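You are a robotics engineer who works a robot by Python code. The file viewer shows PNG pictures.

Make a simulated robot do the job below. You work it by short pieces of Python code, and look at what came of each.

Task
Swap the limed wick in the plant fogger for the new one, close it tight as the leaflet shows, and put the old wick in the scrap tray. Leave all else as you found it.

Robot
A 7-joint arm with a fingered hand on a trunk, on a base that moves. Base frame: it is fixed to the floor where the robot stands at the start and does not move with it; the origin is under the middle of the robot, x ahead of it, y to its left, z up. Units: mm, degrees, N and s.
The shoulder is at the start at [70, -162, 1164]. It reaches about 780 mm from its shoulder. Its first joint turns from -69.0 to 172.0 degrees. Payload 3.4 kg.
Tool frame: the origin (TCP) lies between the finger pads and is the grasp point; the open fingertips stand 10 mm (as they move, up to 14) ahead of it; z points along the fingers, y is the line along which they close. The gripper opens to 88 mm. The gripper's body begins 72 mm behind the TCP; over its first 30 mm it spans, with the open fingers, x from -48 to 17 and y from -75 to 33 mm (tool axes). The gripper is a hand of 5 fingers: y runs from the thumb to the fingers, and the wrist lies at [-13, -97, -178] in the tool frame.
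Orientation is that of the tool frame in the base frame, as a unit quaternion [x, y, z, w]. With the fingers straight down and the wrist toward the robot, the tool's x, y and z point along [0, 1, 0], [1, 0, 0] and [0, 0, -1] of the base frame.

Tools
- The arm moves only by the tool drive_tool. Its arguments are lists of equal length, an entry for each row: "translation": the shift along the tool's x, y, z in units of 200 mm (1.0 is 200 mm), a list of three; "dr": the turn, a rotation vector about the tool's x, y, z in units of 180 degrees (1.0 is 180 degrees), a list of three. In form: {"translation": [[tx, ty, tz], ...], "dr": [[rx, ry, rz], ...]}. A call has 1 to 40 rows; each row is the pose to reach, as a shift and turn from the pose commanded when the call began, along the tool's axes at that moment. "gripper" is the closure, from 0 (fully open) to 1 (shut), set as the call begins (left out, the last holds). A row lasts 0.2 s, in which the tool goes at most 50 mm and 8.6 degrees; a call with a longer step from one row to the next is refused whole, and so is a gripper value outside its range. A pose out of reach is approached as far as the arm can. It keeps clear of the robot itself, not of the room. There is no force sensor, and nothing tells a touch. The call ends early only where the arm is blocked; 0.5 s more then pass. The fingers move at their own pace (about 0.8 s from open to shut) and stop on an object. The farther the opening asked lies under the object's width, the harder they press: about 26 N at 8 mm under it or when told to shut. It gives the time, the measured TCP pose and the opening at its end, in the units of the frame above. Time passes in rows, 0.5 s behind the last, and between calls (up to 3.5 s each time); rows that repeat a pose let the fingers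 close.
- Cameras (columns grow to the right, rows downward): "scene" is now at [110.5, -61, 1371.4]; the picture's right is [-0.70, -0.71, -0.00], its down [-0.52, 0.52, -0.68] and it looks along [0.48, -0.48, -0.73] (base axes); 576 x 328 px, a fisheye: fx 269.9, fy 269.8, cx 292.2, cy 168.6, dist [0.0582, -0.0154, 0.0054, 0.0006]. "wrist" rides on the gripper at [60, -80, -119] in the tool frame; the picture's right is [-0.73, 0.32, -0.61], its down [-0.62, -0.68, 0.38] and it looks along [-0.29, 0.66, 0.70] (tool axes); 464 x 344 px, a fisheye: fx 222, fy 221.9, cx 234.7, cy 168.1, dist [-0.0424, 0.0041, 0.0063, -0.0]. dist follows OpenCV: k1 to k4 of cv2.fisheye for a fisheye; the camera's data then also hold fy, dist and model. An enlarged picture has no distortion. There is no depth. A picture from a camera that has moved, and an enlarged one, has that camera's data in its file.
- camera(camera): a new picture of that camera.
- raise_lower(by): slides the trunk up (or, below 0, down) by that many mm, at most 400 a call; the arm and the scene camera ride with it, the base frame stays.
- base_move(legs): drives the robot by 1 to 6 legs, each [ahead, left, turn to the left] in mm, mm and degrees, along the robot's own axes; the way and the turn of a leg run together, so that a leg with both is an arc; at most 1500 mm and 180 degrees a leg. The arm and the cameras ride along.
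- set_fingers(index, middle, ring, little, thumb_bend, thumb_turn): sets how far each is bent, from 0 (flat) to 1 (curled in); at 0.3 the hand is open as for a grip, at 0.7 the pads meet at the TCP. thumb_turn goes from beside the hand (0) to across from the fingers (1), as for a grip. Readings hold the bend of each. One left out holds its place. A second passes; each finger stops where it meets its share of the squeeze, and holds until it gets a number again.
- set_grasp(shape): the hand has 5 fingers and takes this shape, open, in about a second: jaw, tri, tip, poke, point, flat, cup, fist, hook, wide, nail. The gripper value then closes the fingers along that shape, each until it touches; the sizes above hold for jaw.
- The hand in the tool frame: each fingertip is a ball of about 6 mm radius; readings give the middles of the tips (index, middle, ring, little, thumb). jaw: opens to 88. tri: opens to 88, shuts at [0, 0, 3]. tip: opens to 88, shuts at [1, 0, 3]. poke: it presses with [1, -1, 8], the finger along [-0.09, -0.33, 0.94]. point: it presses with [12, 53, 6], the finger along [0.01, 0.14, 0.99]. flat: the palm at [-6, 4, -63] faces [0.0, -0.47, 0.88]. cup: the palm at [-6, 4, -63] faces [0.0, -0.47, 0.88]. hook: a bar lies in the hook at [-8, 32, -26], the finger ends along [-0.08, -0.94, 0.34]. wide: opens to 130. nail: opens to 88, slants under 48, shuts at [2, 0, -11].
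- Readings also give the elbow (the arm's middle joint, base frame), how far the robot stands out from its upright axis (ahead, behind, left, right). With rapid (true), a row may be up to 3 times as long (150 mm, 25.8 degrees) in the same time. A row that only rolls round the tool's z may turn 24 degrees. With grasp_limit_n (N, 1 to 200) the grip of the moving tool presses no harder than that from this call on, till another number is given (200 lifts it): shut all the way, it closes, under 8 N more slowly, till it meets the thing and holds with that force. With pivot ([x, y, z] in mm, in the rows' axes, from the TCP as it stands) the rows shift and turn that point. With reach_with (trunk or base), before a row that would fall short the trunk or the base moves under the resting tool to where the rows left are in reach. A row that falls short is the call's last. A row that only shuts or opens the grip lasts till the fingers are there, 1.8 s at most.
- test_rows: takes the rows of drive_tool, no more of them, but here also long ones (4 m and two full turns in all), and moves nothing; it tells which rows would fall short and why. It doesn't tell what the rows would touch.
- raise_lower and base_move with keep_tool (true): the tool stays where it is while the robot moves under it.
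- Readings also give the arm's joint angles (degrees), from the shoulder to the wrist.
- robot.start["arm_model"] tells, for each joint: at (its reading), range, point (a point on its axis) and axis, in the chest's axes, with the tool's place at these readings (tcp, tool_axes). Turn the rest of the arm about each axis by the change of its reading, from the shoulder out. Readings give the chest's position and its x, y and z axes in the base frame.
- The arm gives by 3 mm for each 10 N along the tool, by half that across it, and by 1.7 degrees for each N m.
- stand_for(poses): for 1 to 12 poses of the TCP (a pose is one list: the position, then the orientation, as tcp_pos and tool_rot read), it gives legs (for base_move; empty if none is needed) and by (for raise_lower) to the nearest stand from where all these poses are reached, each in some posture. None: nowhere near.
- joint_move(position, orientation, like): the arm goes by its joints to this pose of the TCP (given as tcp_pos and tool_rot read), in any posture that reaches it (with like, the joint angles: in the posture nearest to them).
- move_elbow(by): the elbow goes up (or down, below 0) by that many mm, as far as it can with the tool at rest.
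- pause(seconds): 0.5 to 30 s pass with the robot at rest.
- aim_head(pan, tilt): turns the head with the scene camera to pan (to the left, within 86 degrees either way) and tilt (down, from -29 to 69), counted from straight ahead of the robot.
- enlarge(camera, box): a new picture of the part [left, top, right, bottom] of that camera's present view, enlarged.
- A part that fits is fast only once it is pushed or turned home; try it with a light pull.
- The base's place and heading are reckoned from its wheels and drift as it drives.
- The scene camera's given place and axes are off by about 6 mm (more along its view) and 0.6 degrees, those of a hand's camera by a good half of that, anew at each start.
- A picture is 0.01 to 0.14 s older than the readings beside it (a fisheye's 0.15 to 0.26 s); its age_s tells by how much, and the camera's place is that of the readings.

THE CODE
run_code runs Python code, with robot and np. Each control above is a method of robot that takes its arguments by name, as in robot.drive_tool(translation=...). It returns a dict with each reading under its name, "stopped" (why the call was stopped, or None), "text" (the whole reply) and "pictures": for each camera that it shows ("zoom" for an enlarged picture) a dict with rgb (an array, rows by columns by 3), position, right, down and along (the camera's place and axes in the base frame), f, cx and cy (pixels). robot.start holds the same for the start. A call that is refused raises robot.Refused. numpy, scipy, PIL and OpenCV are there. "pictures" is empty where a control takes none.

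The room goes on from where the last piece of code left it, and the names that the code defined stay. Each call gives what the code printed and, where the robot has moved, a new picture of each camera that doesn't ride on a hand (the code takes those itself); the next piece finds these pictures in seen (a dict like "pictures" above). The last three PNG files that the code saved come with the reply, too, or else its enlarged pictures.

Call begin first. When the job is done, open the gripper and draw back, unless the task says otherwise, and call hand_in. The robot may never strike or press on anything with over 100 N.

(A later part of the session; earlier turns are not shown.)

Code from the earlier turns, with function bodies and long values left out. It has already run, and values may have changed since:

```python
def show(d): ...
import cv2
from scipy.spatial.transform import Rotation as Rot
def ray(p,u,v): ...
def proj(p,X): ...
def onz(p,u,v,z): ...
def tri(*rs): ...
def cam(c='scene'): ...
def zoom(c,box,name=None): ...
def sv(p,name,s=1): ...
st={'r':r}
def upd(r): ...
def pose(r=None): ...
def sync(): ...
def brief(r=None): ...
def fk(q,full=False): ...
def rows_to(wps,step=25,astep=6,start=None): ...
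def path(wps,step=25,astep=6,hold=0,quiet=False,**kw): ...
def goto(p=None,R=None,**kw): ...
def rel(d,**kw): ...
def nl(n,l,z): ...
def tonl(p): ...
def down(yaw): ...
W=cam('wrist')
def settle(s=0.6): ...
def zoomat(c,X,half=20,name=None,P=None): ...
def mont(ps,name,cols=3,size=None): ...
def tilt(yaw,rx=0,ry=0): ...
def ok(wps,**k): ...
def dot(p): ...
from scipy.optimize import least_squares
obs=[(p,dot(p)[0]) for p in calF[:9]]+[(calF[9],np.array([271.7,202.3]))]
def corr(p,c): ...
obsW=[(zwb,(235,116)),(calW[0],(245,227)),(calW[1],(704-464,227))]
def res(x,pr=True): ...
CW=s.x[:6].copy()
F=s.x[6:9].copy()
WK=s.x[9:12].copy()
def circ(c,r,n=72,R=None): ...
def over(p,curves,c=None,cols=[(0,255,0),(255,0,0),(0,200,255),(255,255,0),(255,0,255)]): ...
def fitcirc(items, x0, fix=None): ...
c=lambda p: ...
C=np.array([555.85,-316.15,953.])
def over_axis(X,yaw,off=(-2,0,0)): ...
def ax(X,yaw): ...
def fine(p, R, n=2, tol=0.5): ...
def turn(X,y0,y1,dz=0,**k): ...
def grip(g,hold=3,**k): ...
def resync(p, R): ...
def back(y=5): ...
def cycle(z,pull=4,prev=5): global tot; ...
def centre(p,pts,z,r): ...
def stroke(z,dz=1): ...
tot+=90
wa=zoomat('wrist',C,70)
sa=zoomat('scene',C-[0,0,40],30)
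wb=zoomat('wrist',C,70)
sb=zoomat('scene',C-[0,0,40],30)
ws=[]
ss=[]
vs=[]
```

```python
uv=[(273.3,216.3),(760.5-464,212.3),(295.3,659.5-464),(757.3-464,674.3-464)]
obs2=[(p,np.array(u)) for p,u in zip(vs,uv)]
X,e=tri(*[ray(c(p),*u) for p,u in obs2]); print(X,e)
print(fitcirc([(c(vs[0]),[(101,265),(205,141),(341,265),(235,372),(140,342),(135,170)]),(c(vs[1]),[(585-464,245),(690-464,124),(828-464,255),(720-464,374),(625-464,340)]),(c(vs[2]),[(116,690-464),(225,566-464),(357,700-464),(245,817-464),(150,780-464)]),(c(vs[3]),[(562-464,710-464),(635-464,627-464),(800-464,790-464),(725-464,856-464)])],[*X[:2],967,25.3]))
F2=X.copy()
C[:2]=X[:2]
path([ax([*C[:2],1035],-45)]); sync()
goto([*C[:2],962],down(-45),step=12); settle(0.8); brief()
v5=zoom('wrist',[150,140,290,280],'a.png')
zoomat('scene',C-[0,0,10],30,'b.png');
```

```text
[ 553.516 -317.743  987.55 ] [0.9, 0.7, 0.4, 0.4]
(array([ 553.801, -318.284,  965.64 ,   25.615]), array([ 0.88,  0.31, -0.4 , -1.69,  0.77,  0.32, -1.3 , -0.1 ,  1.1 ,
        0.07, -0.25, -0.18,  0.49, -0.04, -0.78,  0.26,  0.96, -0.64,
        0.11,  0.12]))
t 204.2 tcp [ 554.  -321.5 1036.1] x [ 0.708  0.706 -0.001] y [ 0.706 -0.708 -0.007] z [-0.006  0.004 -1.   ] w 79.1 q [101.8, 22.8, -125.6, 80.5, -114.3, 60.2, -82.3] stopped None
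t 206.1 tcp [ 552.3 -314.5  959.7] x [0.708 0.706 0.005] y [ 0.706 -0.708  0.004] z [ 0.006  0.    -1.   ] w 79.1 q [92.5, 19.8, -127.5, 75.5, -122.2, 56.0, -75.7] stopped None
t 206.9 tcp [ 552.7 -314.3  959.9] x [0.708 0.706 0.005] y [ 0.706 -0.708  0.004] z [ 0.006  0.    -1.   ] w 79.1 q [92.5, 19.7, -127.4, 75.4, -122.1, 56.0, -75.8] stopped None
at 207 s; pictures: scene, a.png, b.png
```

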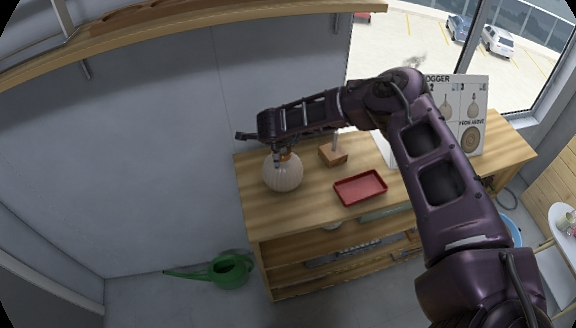

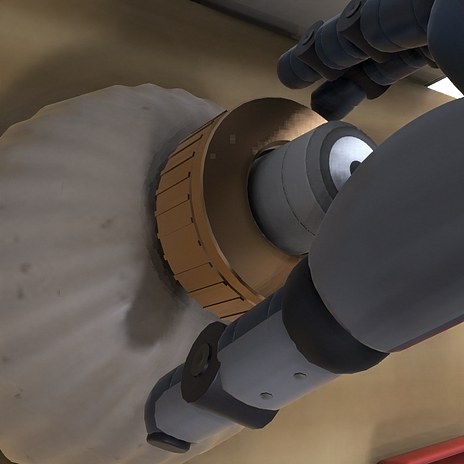

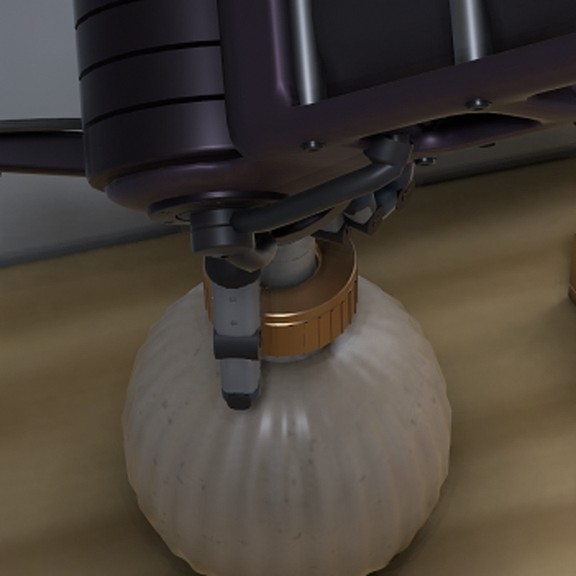

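```python
tgt=np.array([553.6,-318.0,960.])
for k in range(5):
    mp,mR=pose(); e=tgt-mp
    goto(st['cp']+e*0.7,quiet=True); a=pose()[0]; settle(0.6); b=pose()[0]; settle(1.0)
    print('cmd step',e*0.7,'->',a-tgt,b-tgt,pose()[0]-tgt,st['r']['joint angles'],st['r']['chest position'])
v6=zoom('wrist',[150,140,290,280],'a.png'); v6['tcp']=pose()
```

```text
cmd step [ 0.63 -2.59  0.07] -> [ 0.2 -0.1  0.2] [ 0.2 -0.2  0.3] [ 0.2 -0.1  0.3] [92.5, 19.8, -127.4, 74.8, -121.9, 55.7, -76.5] [-0.0, -2.8, 1285.3]
cmd step [-0.14  0.07 -0.21] -> [ 0.2 -0.1  0.3] [ 0.2 -0.1  0.3] [ 0.2 -0.1  0.3] [92.5, 19.9, -127.4, 74.8, -121.9, 55.7, -76.5] [-0.0, -2.8, 1285.3]
cmd step [-0.14  0.07 -0.21] -> [-0.1  0.6  0.7] [0.  0.7 0.6] [0.  0.7 0.7] [90.9, 21.0, -124.2, 75.1, -123.7, 57.5, -77.7] [0.9, -2.1, 1285.6]
cmd step [ 0.   -0.49 -0.49] -> [-0.6 -0.1 -0.8] [-0.6 -0.1 -0.9] [-0.6 -0.1 -0.9] [90.8, 21.0, -124.2, 74.9, -123.8, 57.4, -77.7] [0.9, -2.1, 1285.6]
cmd step [0.42 0.07 0.63] -> [-0.6 -0.1 -0.9] [-0.6 -0.1 -0.9] [-0.6 -0.1 -0.9] [90.8, 21.0, -124.2, 74.9, -123.8, 57.4, -77.7] [0.9, -2.1, 1285.6]
at 217 s; pictures: scene, a.png
```

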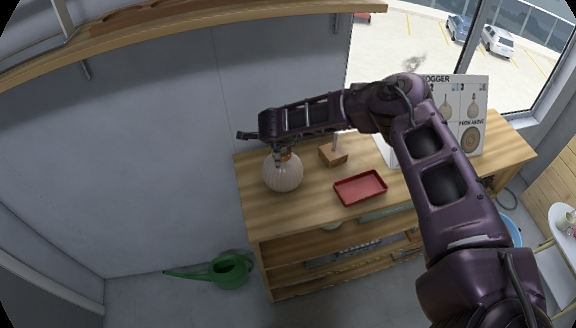

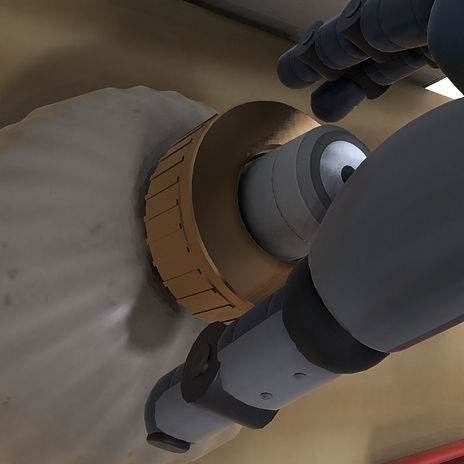

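```python
obs2b=obs2+[(v6,np.array([351,176.5]))]
def res2(x,pr=True):
    o=[]
    for ob,X in ((obs,x[6:9]),(obsW,x[9:12]),(obs2b,np.r_[x[12:14],x[8]])):
      for p,uv in ob:
        a,d=ray(corr(p,x[:6]),*uv); v=X-a; e=v-d*(v@d); o+=list(e/0.6)
    if pr: o+=list(x[:3]/2.5)+list(x[3:6]/0.3)
    return np.array(o)
s2=least_squares(res2,np.r_[CW,F,WK,F2[:2]]); print(s2.x); print(np.linalg.norm(res2(s2.x,False).reshape(-1,3)*0.6,axis=1))
print(np.sqrt(np.diag(np.linalg.inv(s2.jac.T@s2.jac))))
def sph(cn,r,p):
    d=np.array(cn)-p['position']; d/=np.linalg.norm(d); a=np.cross(d,[0.3,0.5,0.8]); a/=np.linalg.norm(a); b=np.cross(d,a)
    t=np.linspace(0,2*np.pi,30); return cn+r*(np.outer(np.cos(t),a)+np.outer(np.sin(t),b))
mp,mR=pose(); tips=[mp+mR.apply(t) for t in st['r']['fingertips']]
ims=[]
for cc in (np.zeros(6),s2.x[:6]):
    X=s2.x[12:14]
    ims.append(cv2.resize(over(v6,[sph(tips[0],6,v6),sph(tips[1],6,v6),sph(tips[4],6,v6),circ([*X,966],25.5),circ([*X,s2.x[8]],2.3)],c=cc),None,fx=1.5,fy=1.5))
mont(ims,'a.png',2)
```

```text
[   0.856   -0.171    2.079    0.017   -0.043   -0.032  556.13  -316.492
  988.852  536.035 -497.272  953.656  553.05  -317.318]
[0.493 0.613 1.046 0.498 0.942 0.197 0.728 0.722 0.625 0.601 0.042 0.03
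 0.068 0.463 0.748 0.659 1.051 0.604]
[0.957 0.94  0.906 0.211 0.213 0.175 0.498 0.494 0.865 0.888 1.337 1.568
 0.51  0.513]
at 217 s; pictures: a.png
```

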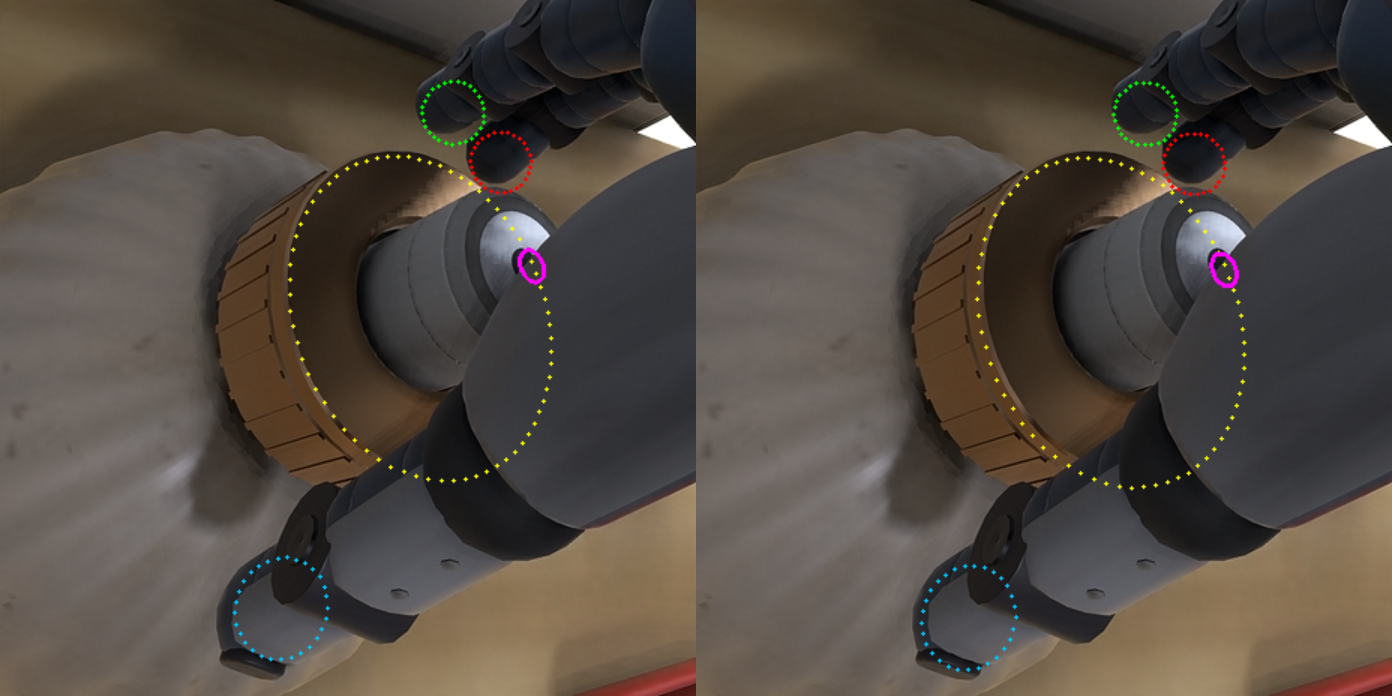

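```python
CW=s2.x[:6].copy(); WK=s2.x[9:12].copy()
r=grip(1.0,hold=2,grasp_limit_n=9); settle(0.8); brief(); print(st['r']['fingertips'])
wa=zoom('wrist',[150,140,290,280]); sa=zoomat('scene',C-[0,0,10],30)
rel([0,0,8],step=4); settle(0.8); brief(); print(st['r']['fingertips'])
wb=zoom('wrist',[150,140,290,280]); sb=zoomat('scene',C-[0,0,10],30)
mont([wa,wb],'a.png',2); mont([sa,sb],'b.png',2)
```

```text
t 220.4 tcp [ 553.5 -318.4  959.1] x [0.708 0.706 0.005] y [ 0.706 -0.708  0.004] z [ 0.006  0.    -1.   ] w 44.6 q [90.8, 20.9, -124.1, 74.8, -123.7, 57.4, -77.8] stopped None
[[7.7, 27.3, 3.1], [-6.6, 28.6, 2.4], [-21.4, -4.8, -54.7], [-31.4, -5.1, -59.0], [0.2, -30.7, 3.0]]
t 221.4 tcp [ 554.6 -318.9  969.5] x [0.708 0.706 0.005] y [ 0.706 -0.708  0.004] z [ 0.006  0.    -1.   ] w 43.9 q [91.7, 21.3, -123.9, 75.5, -123.1, 57.9, -78.3] stopped None
t 222.2 tcp [ 554.5 -318.9  969.1] x [0.708 0.706 0.005] y [ 0.706 -0.708  0.004] z [ 0.006  0.    -1.   ] w 43.9 q [91.7, 21.3, -123.9, 75.5, -123.1, 57.9, -78.3] stopped None
[[7.7, 27.3, 3.1], [-6.9, 26.8, 3.6], [-21.4, -4.8, -54.7], [-31.4, -5.1, -59.0], [0.2, -30.7, 3.0]]
at 222 s; pictures: scene, a.png, b.png
```

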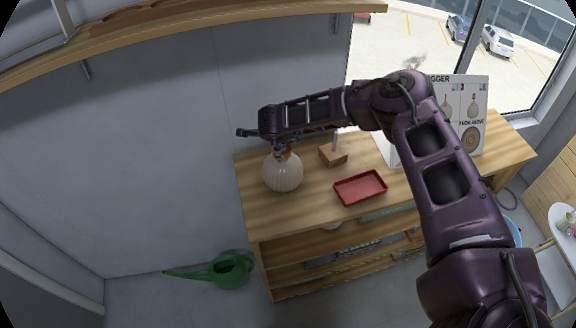

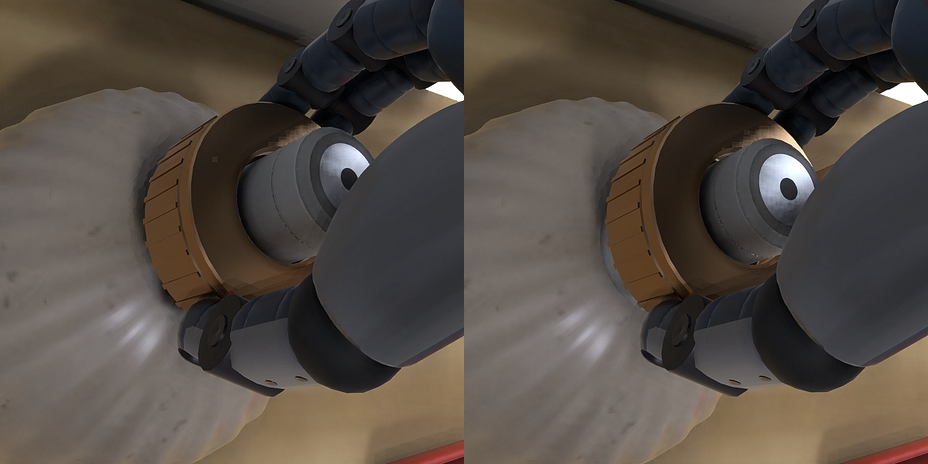

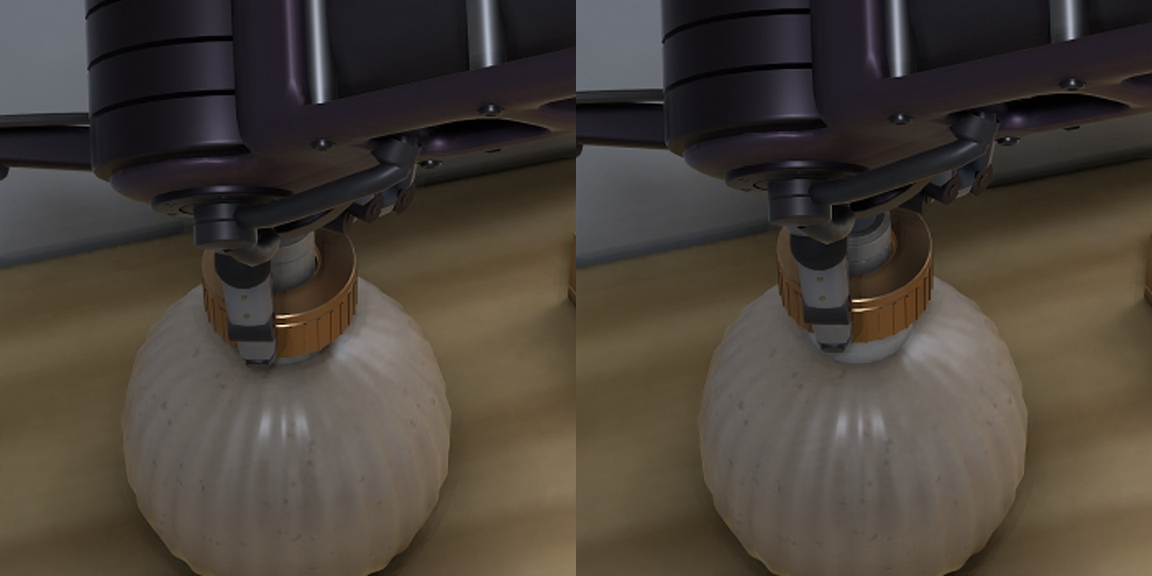

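```python
ws=[];ss=[]
for dz in (12,14,25):
    rel([0,0,dz],step=5); settle(0.7)
    ws.append(zoom('wrist',[130,140,290,300])); ss.append(zoomat('scene',C+[0,0,10],30))
    if st['r']['width']<38: break
print(st['r']['fingertips'])
mont(ws,'a.png',3); mont(ss,'b.png',3,size=460)
```

```text
t 223.0 tcp [ 553.9 -318.4  979.4] x [0.707 0.707 0.003] y [ 0.707 -0.707  0.003] z [ 0.004 -0.    -1.   ] w 43.9 q [93.2, 21.9, -123.5, 76.8, -122.2, 58.8, -79.0] stopped None
t 224.7 tcp [ 554.1 -318.8  994.3] x [0.708 0.706 0.003] y [ 0.706 -0.708  0.003] z [ 0.004 -0.    -1.   ] w 43.9 q [94.9, 22.7, -123.0, 78.2, -121.0, 59.9, -79.9] stopped None
t 226.8 tcp [ 553.7 -318.3 1020.2] x [0.708 0.706 0.003] y [ 0.706 -0.708  0.003] z [ 0.004 -0.    -1.   ] w 44.3 q [97.8, 23.5, -122.1, 80.2, -119.0, 61.9, -81.4] stopped None
[[7.7, 27.3, 3.1], [-7.9, 27.7, 3.2], [-21.4, -4.8, -54.7], [-31.4, -5.1, -59.0], [0.2, -30.7, 3.0]]
at 227 s; pictures: scene, a.png, b.png
```

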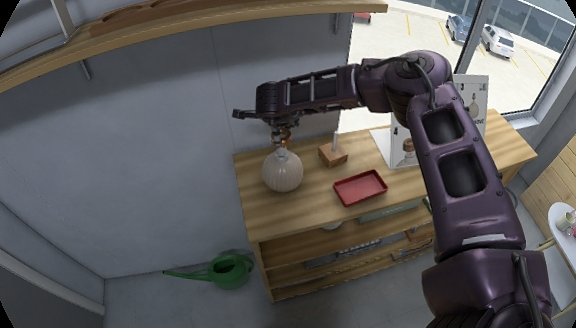

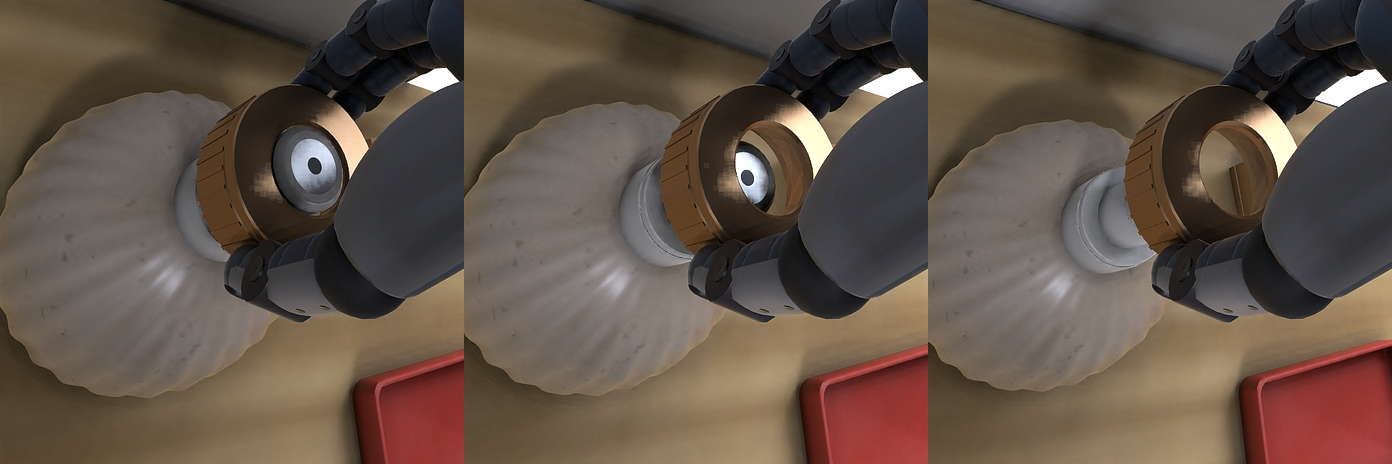

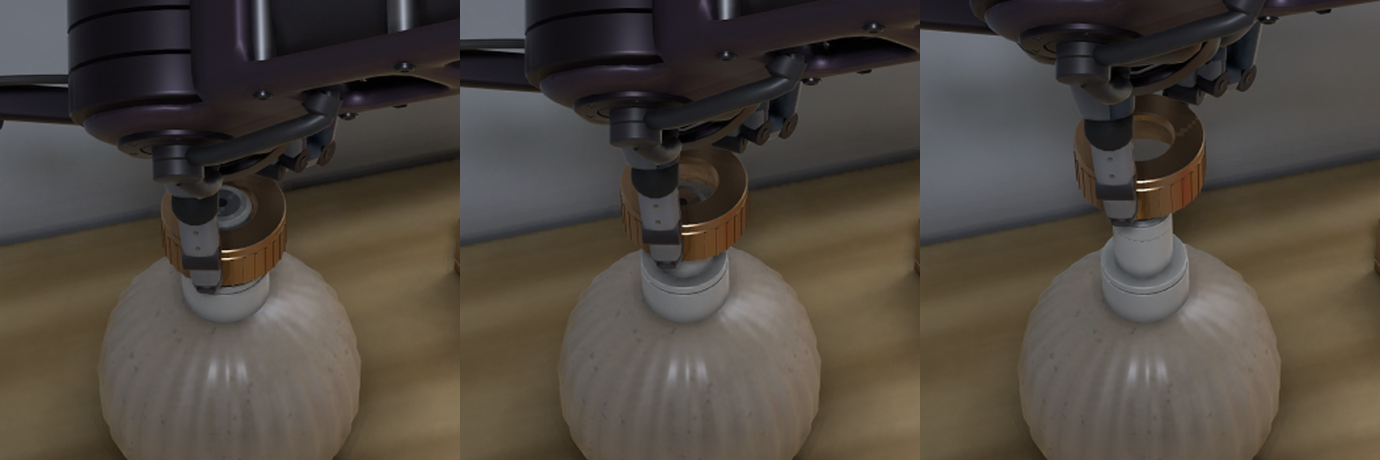

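```python
for uv in [(222,408),(368,353),(405,430),(265,500)]: print('tray',tonl(onz(c(W),uv[0]/2,uv[1]/2,858)))
for uv in [(100,572),(300,522),(440,470)]: print('front edge',tonl(onz(c(W),uv[0]/2,uv[1]/2,840.6)))
Pw=cam('wrist'); sv(Pw,'a.png',2)
for yaw in (-45,-60,-75):
    print(yaw,ok([(nl(500,-70,1020),down(yaw)),(nl(500,-70,855),down(yaw))]))
    print(yaw,ok([(nl(500,-175,1020),down(yaw)),(nl(500,-175,865),down(yaw))]))
```

```text
tray [ 551.759 -268.23   858.   ]
tray [ 569.826 -414.298  858.   ]
tray [ 492.242 -422.116  858.   ]
tray [ 475.507 -277.712  858.   ]
front edge [ 459.167 -127.051  840.6  ]
front edge [ 449.312 -302.729  840.6  ]
front edge [ 444.224 -453.393  840.6  ]
-45 every row is in reach
-45 every row is in reach
-60 every row is in reach
-60 every row is in reach
-75 every row is in reach
-75 every row is in reach
at 227 s; pictures: scene, a.png
```

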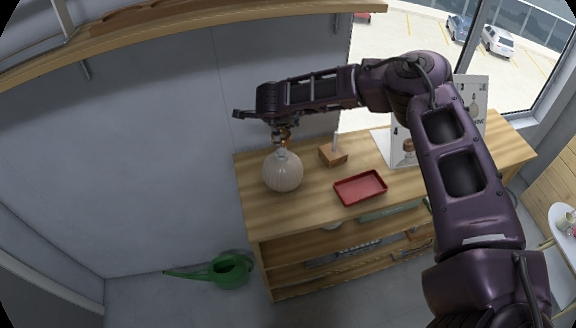

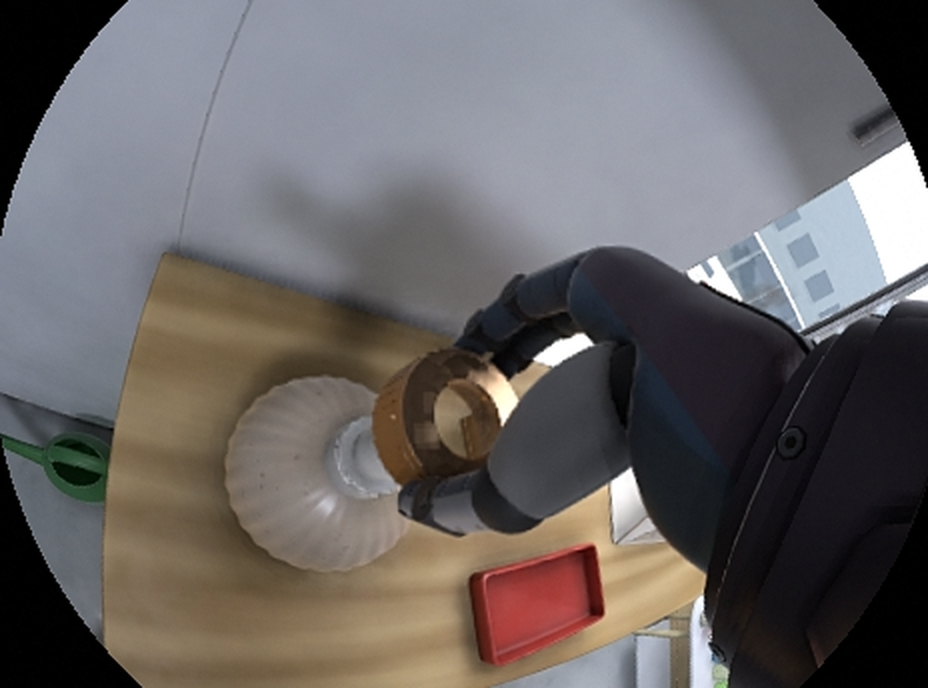

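```python
for uv in [(104,640),(104,560),(125,375),(163,253)]: print('left edge',tonl(onz(c(Pw),uv[0]/2,uv[1]/2,840.6)))
PC=nl(508,-72,855)
path([(st['cp']+[0,0,8],st['cR']),(PC+[0,0,170],down(-75))],step=20)
path([(PC+[0,0,20],down(-75))],step=20); settle(0.8); brief()
sv(cam('wrist'),'a.png',2); zoomat('scene',PC,40,'b.png');
```

```text
left edge [496.583   4.353 840.6  ]
left edge [549.062   2.927 840.6  ]
left edge [669.721   4.086 840.6  ]
left edge [767.67    3.417 840.6  ]
t 229.5 tcp [ 462.4 -222.7 1022.8] x [0.967 0.254 0.007] y [ 0.254 -0.967  0.005] z [ 0.008 -0.003 -1.   ] w 43.3 q [108.2, 7.6, -133.1, 98.0, -99.8, 78.0, -33.3] stopped None
t 231.5 tcp [ 461.5 -220.9  873.7] x [0.967 0.256 0.006] y [ 0.256 -0.967  0.003] z [ 0.006 -0.001 -1.   ] w 44.1 q [86.5, 2.8, -137.7, 81.3, -112.4, 72.3, -29.6] stopped None
t 232.3 tcp [ 461.1 -220.8  872.5] x [0.967 0.256 0.006] y [ 0.256 -0.967  0.003] z [ 0.006 -0.001 -1.   ] w 43.8 q [86.4, 2.9, -137.8, 81.3, -112.5, 72.2, -29.6] stopped None
at 232 s; pictures: scene, a.png, b.png
```

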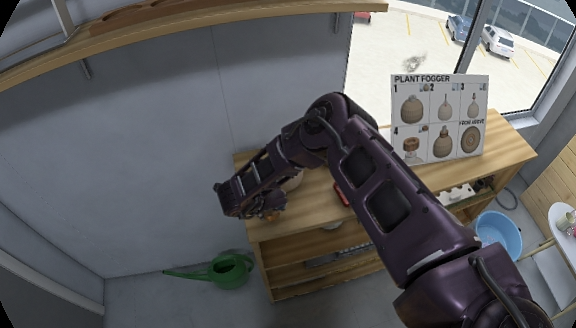

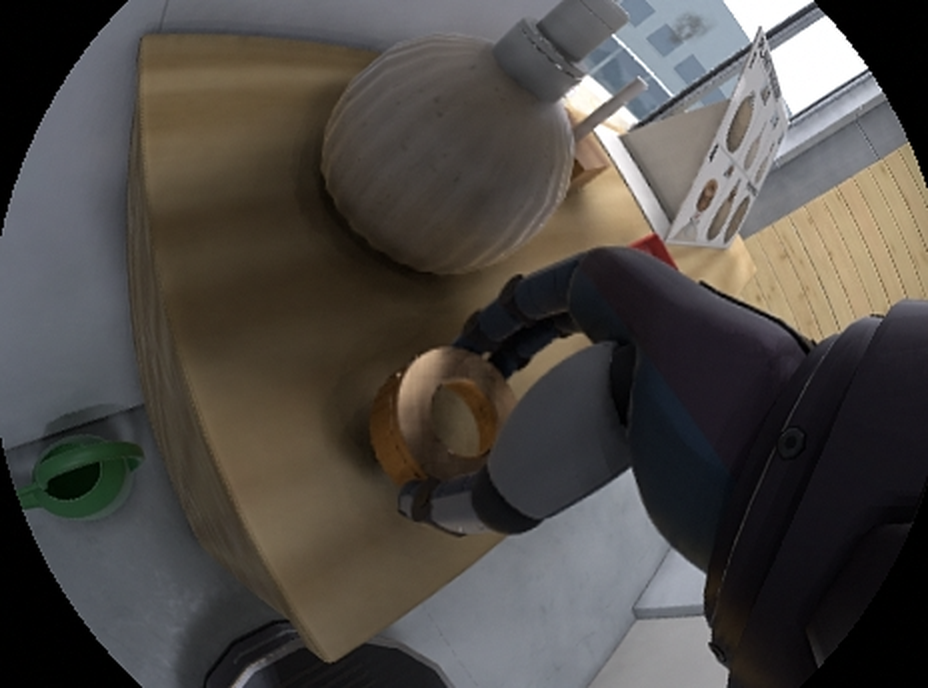

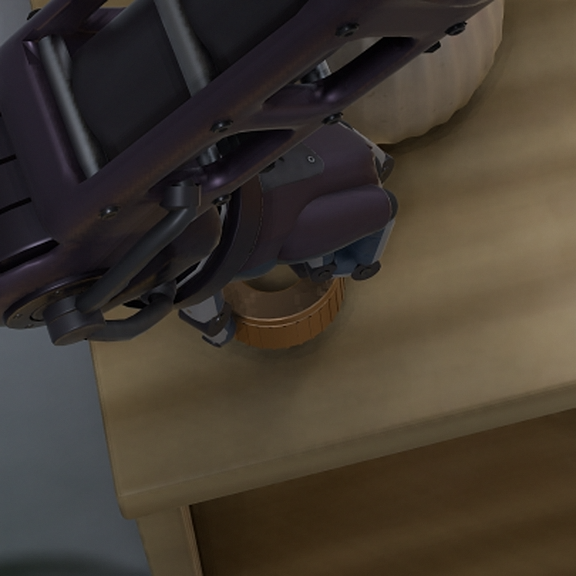

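```python
rel([0,0,-14],step=5); settle(0.6); brief(); wa=zoom('wrist',[150,140,290,280])
rel([0,0,-4.5],step=3); settle(0.6); brief(); wb=zoom('wrist',[150,140,290,280])
rel([0,0,-1.5],step=3); settle(0.6); brief(); wc=zoom('wrist',[150,140,290,280])
mont([wa,wb,wc],'a.png'); zoomat('scene',PC,25,'b.png');
```

```text
t 233.4 tcp [ 461.2 -221.2  858.4] x [0.967 0.256 0.006] y [ 0.256 -0.967  0.003] z [ 0.006 -0.001 -1.   ] w 43.8 q [83.2, 3.0, -136.6, 78.3, -114.7, 72.5, -30.5] stopped None
t 234.0 tcp [ 461.1 -221.1  858.4] x [0.967 0.256 0.006] y [ 0.256 -0.967  0.003] z [ 0.006 -0.001 -1.   ] w 43.8 q [83.2, 3.1, -136.6, 78.4, -114.7, 72.5, -30.4] stopped None
t 234.9 tcp [ 461.4 -221.3  853.4] x [0.967 0.256 0.006] y [ 0.256 -0.967  0.003] z [ 0.006 -0.001 -1.   ] w 43.7 q [82.3, 2.7, -136.8, 77.2, -114.9, 72.0, -30.7] stopped None
t 235.5 tcp [ 461.5 -221.3  853.5] x [0.967 0.256 0.008] y [ 0.256 -0.967  0.003] z [ 0.008 -0.001 -1.   ] w 43.4 q [82.4, 2.7, -136.8, 77.2, -114.9, 72.1, -30.7] stopped None
t 236.0 tcp [ 462.2 -221.1  854. ] x [0.967 0.256 0.008] y [ 0.256 -0.967  0.003] z [ 0.008 -0.001 -1.   ] w 43.4 q [82.2, 2.7, -136.8, 77.0, -115.0, 72.0, -30.7] stopped None
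t 236.6 tcp [ 462.2 -221.1  854. ] x [0.967 0.256 0.007] y [ 0.256 -0.967  0.005] z [ 0.008 -0.003 -1.   ] w 43.4 q [82.2, 2.7, -136.8, 77.0, -115.1, 72.0, -30.7] stopped None
at 237 s; pictures: scene, a.png, b.png
```

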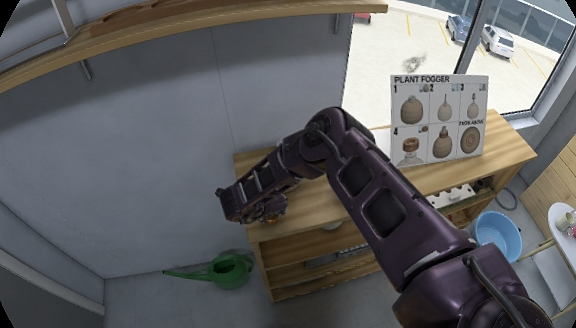

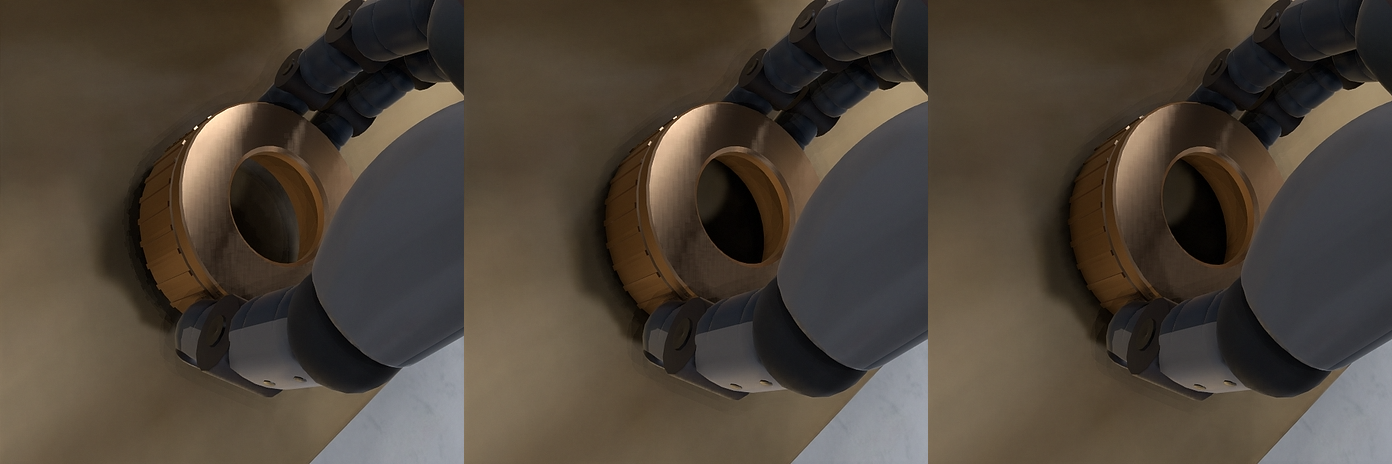

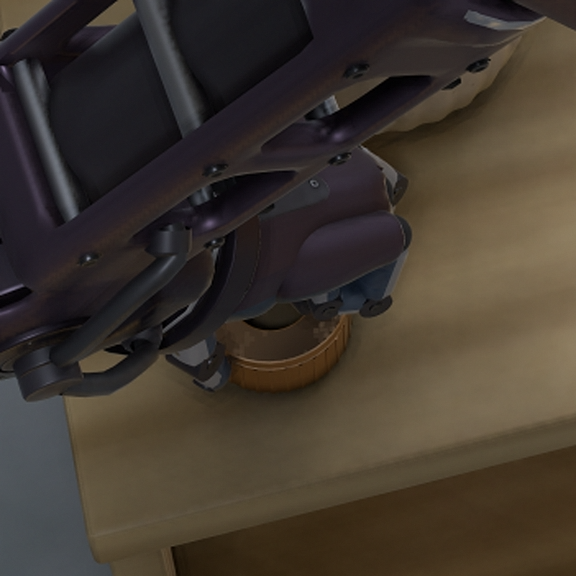

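```python
grip(0.2); settle(0.5); brief(); PCpose=pose(); wcol=zoom('wrist',[150,140,290,280]); 
rel([0,0,60],step=15,quiet=True); settle(0.8)
hd=[zoomat('wrist',[*C[:2],965],35)]
col=zoomat('wrist',PC,50)
rel([0,0,120],step=25,quiet=True)
for R,off in [(down(-85),(20,10,40)),(down(-45),(25,15,40)),(down(-5),(30,30,45))]:
    p=np.r_[C[:2],989]-R.apply(off); goto(p,R,quiet=True); settle(0.8); hd.append(zoomat('wrist',[*C[:2],970],45))
mont(hd+[wcol,col],'a.png',3)
```

```text
t 238.6 tcp [ 462.2 -221.2  853.5] x [0.967 0.256 0.006] y [ 0.256 -0.967  0.003] z [ 0.006 -0.001 -1.   ] w 70.4 q [82.1, 2.7, -136.8, 76.9, -115.0, 71.9, -30.7] stopped None
at 250 s; pictures: scene, a.png
```

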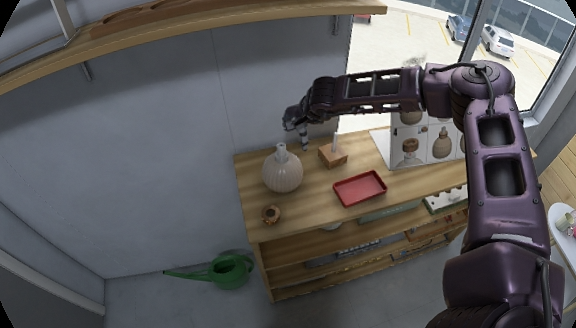

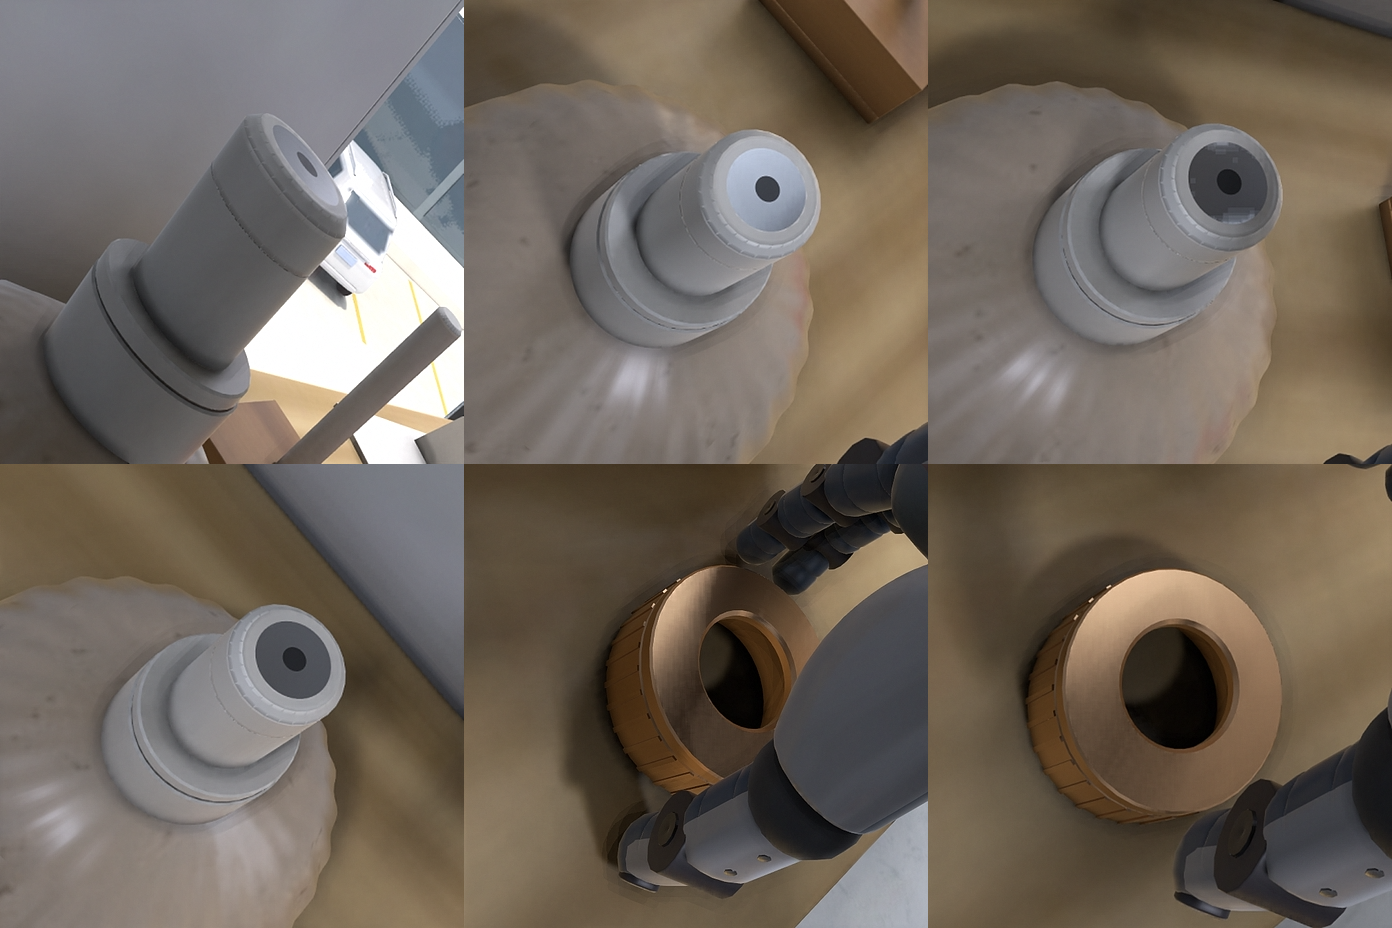

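```python
uv=[(307.5,164),(767.3-464,188.8),(1228.5-928,181.7),(294.5,659-464)]
X,e=tri(*[ray(c(p),*u) for p,u in zip(hd,uv)]); print(X,e)
H0=X.copy()
print('seam',fitcirc([(c(hd[0]),[(95,270),(110,315),(160,378),(220,411)]),(c(hd[1]),[(598-464,240),(625-464,300),(690-464,331),(735-464,320)]),(c(hd[2]),[(1063-928,240),(1090-928,297),(1145-928,325)]),(c(hd[3]),[(132,710-464),(155,770-464),(215,802-464),(265,793-464)])],[*X[:2],955,19]))
mont([over(p,[circ([*X[:2],957.5],19),circ([*X[:2],954],19),circ([*X[:2],938],19),circ([*X[:2],957.5],12.3)]) for p in hd],'a.png',2)
def servo(p,R=None,n=3,tol=0.6,gain=0.8):
    p=np.array(p,float)
    for i in range(n):
        settle(0.5); mp,mR=pose(); e=p-mp
        er=(R*mR.inv()) if R is not None else Rot.identity()
        ang=np.degrees(er.magnitude())
        if np.linalg.norm(e)<tol and ang<0.45: break
        goto(st['cp']+e*gain,(Rot.from_rotvec(er.as_rotvec()*gain)*st['cR']) if ang>=0.45 else st['cR'],quiet=True)
    else: settle(0.5)
    brief()
grip(0.35)
path([ax([*X[:2],1030],-45)],quiet=True); servo([*X[:2],1030],down(-45),n=1)
rel([0,0,-52],step=12,quiet=True); servo([*X[:2],978],down(-45))
zoom('wrist',[150,140,290,280],'b.png');
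```

```text
[ 552.958 -319.235  987.973] [1.3, 1.4, 1.3, 0.9]
seam (array([ 552.634, -319.559,  950.389,   18.022]), array([ 0.58,  0.11,  0.49,  0.92, -0.35, -0.2 ,  1.45,  2.7 , -0.19,
       -1.53, -1.48, -0.29, -1.45, -1.18,  0.41]))
t 254.7 tcp [ 553.9 -320.  1031.4] x [0.707 0.707 0.006] y [ 0.707 -0.707  0.   ] z [ 0.005  0.004 -1.   ] w 56.8 q [96.7, 25.0, -118.4, 80.5, -120.1, 64.1, -83.4] stopped None
t 259.3 tcp [ 553.2 -319.9  978.3] x [0.707 0.707 0.006] y [ 0.707 -0.707  0.002] z [ 0.006  0.002 -1.   ] w 56.8 q [90.6, 23.2, -119.8, 76.7, -124.8, 60.5, -80.2] stopped None
at 259 s; pictures: scene, a.png, b.png
```

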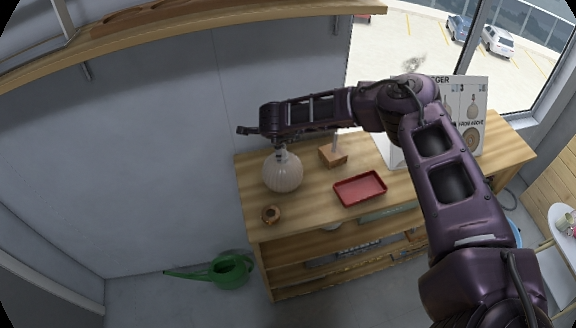

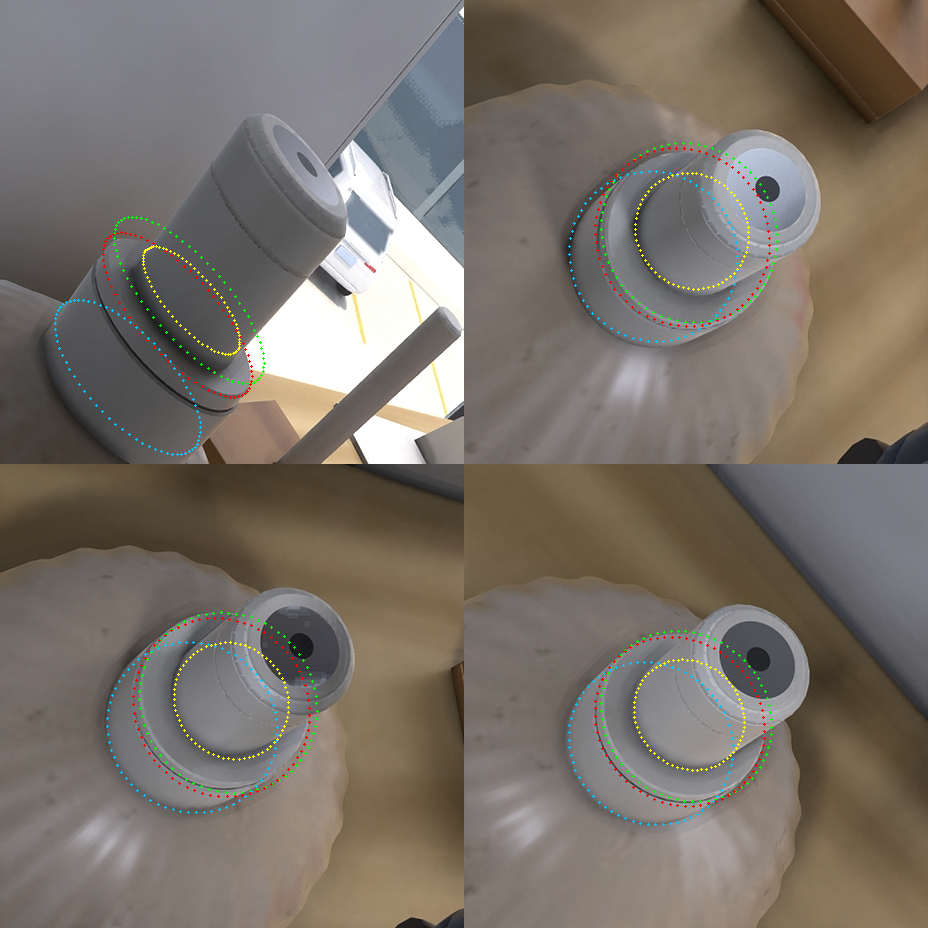

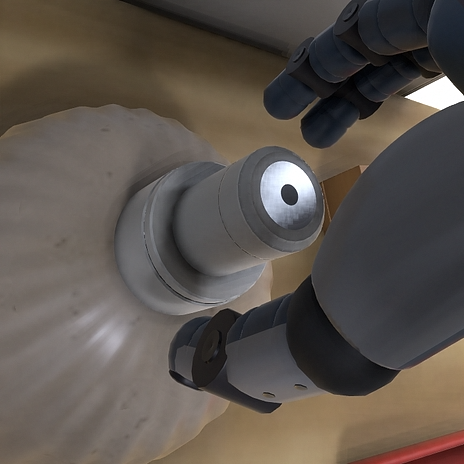

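```python
def intool(X):
    mp,mR=pose(); return mR.inv().apply(np.array(X)-mp)
p=zoom('wrist',[150,140,290,280]); print(intool(onz(c(p),289.5,194.5,988.3)))
rel([0,0,-3],quiet=True)
r=grip(1.0,hold=2,grasp_limit_n=8); settle(0.8); brief(); print(st['r']['fingertips'])
HG=pose(); wa=zoom('wrist',[150,140,290,280]); sa=zoomat('scene',C+[0,0,10],25)
rel([0,0,10],step=4); settle(0.8); brief(); print(st['r']['fingertips'])
wb=zoom('wrist',[150,140,290,280]); sb=zoomat('scene',C+[0,0,10],25)
mont([wa,wb],'a.png',2); mont([sa,sb],'b.png',2)
```

```text
[  0.31   -1.489 -10.002]
t 263.3 tcp [ 552.6 -319.2  976. ] x [0.707 0.707 0.004] y [ 0.707 -0.707  0.002] z [ 0.004  0.002 -1.   ] w 13.9 q [90.2, 23.2, -119.9, 76.6, -125.1, 60.3, -80.0] stopped None
[[7.6, 12.6, 4.8], [-7.5, 11.2, 2.7], [-21.4, -4.7, -54.0], [-30.8, -6.0, -57.7], [-0.1, -17.7, 3.4]]
t 264.4 tcp [ 553.  -319.9  985. ] x [0.707 0.707 0.004] y [ 0.707 -0.707  0.002] z [ 0.004  0.002 -1.   ] w 14.0 q [91.3, 23.4, -119.5, 77.2, -124.2, 61.0, -80.6] stopped None
t 265.3 tcp [ 553.  -319.8  985.1] x [0.707 0.707 0.004] y [ 0.707 -0.707  0.002] z [ 0.004  0.002 -1.   ] w 14.0 q [91.3, 23.4, -119.5, 77.2, -124.2, 61.0, -80.7] stopped None
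[[8.0, 13.7, 3.9], [-7.5, 11.2, 2.7], [-21.5, -5.3, -55.2], [-30.5, -4.8, -58.5], [-0.1, -17.7, 3.4]]
at 265 s; pictures: scene, a.png, b.png
```

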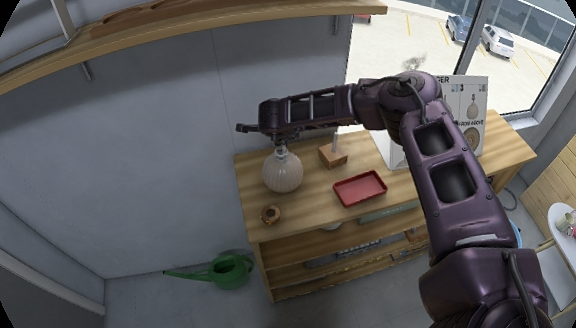

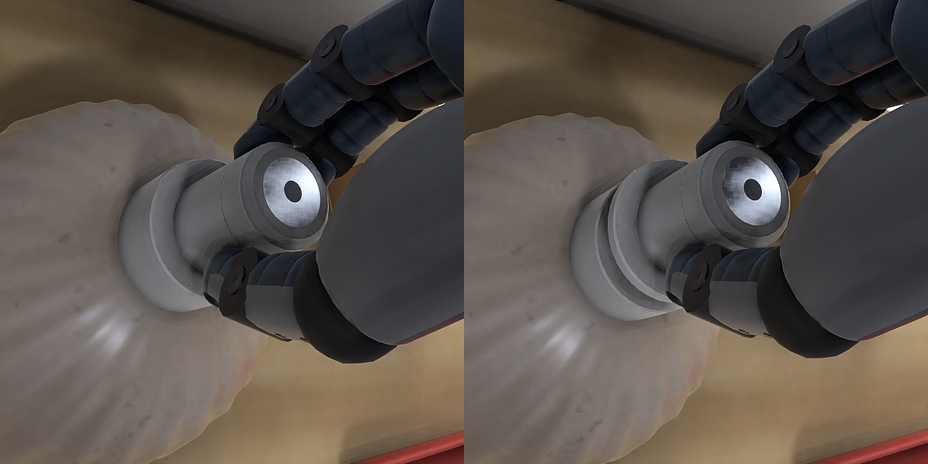

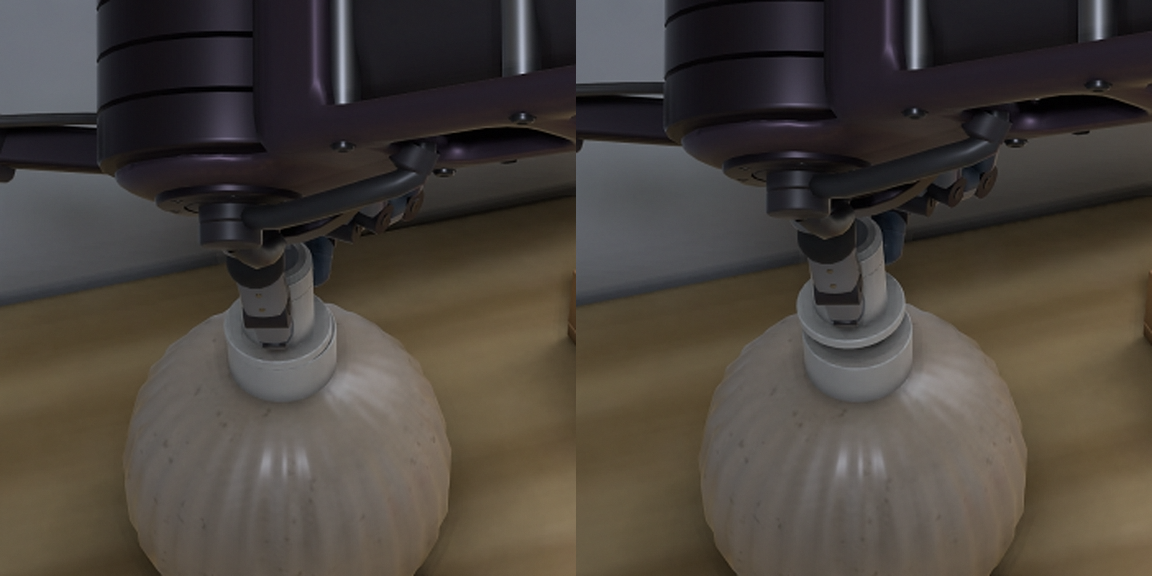

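```python
ws=[];ss=[]
for d in ([0.7,-0.7,12],[0,0,12],[0,0,20]):
    rel(d,step=5); settle(0.7)
    ws.append(zoom('wrist',[130,150,270,290])); ss.append(zoomat('scene',C+[0,0,20],25))
print(st['r']['fingertips'])
mont(ws,'a.png',3); mont(ss,'b.png',3,size=460)
```

```text
t 266.2 tcp [ 553.4 -318.8  996.9] x [0.707 0.707 0.004] y [ 0.707 -0.707  0.002] z [ 0.004  0.002 -1.   ] w 14.0 q [92.7, 23.9, -119.0, 78.1, -123.1, 61.9, -81.6] stopped None
t 267.9 tcp [ 553.6 -319.3 1009.4] x [0.707 0.707 0.004] y [ 0.707 -0.707  0.002] z [ 0.004  0.002 -1.   ] w 14.0 q [94.1, 24.4, -118.6, 79.3, -122.3, 62.9, -82.1] stopped None
t 269.9 tcp [ 553.4 -321.6 1028.9] x [0.708 0.706 0.008] y [ 0.706 -0.708  0.001] z [ 0.007  0.005 -1.   ] w 15.7 q [96.2, 25.1, -117.9, 80.5, -120.6, 64.3, -83.5] stopped None
[[7.5, 13.6, 3.3], [-8.1, 10.8, 2.2], [-21.3, -3.5, -55.3], [-30.5, -4.8, -58.5], [-0.1, -18.2, 2.0]]
at 271 s; pictures: scene, a.png, b.png
```

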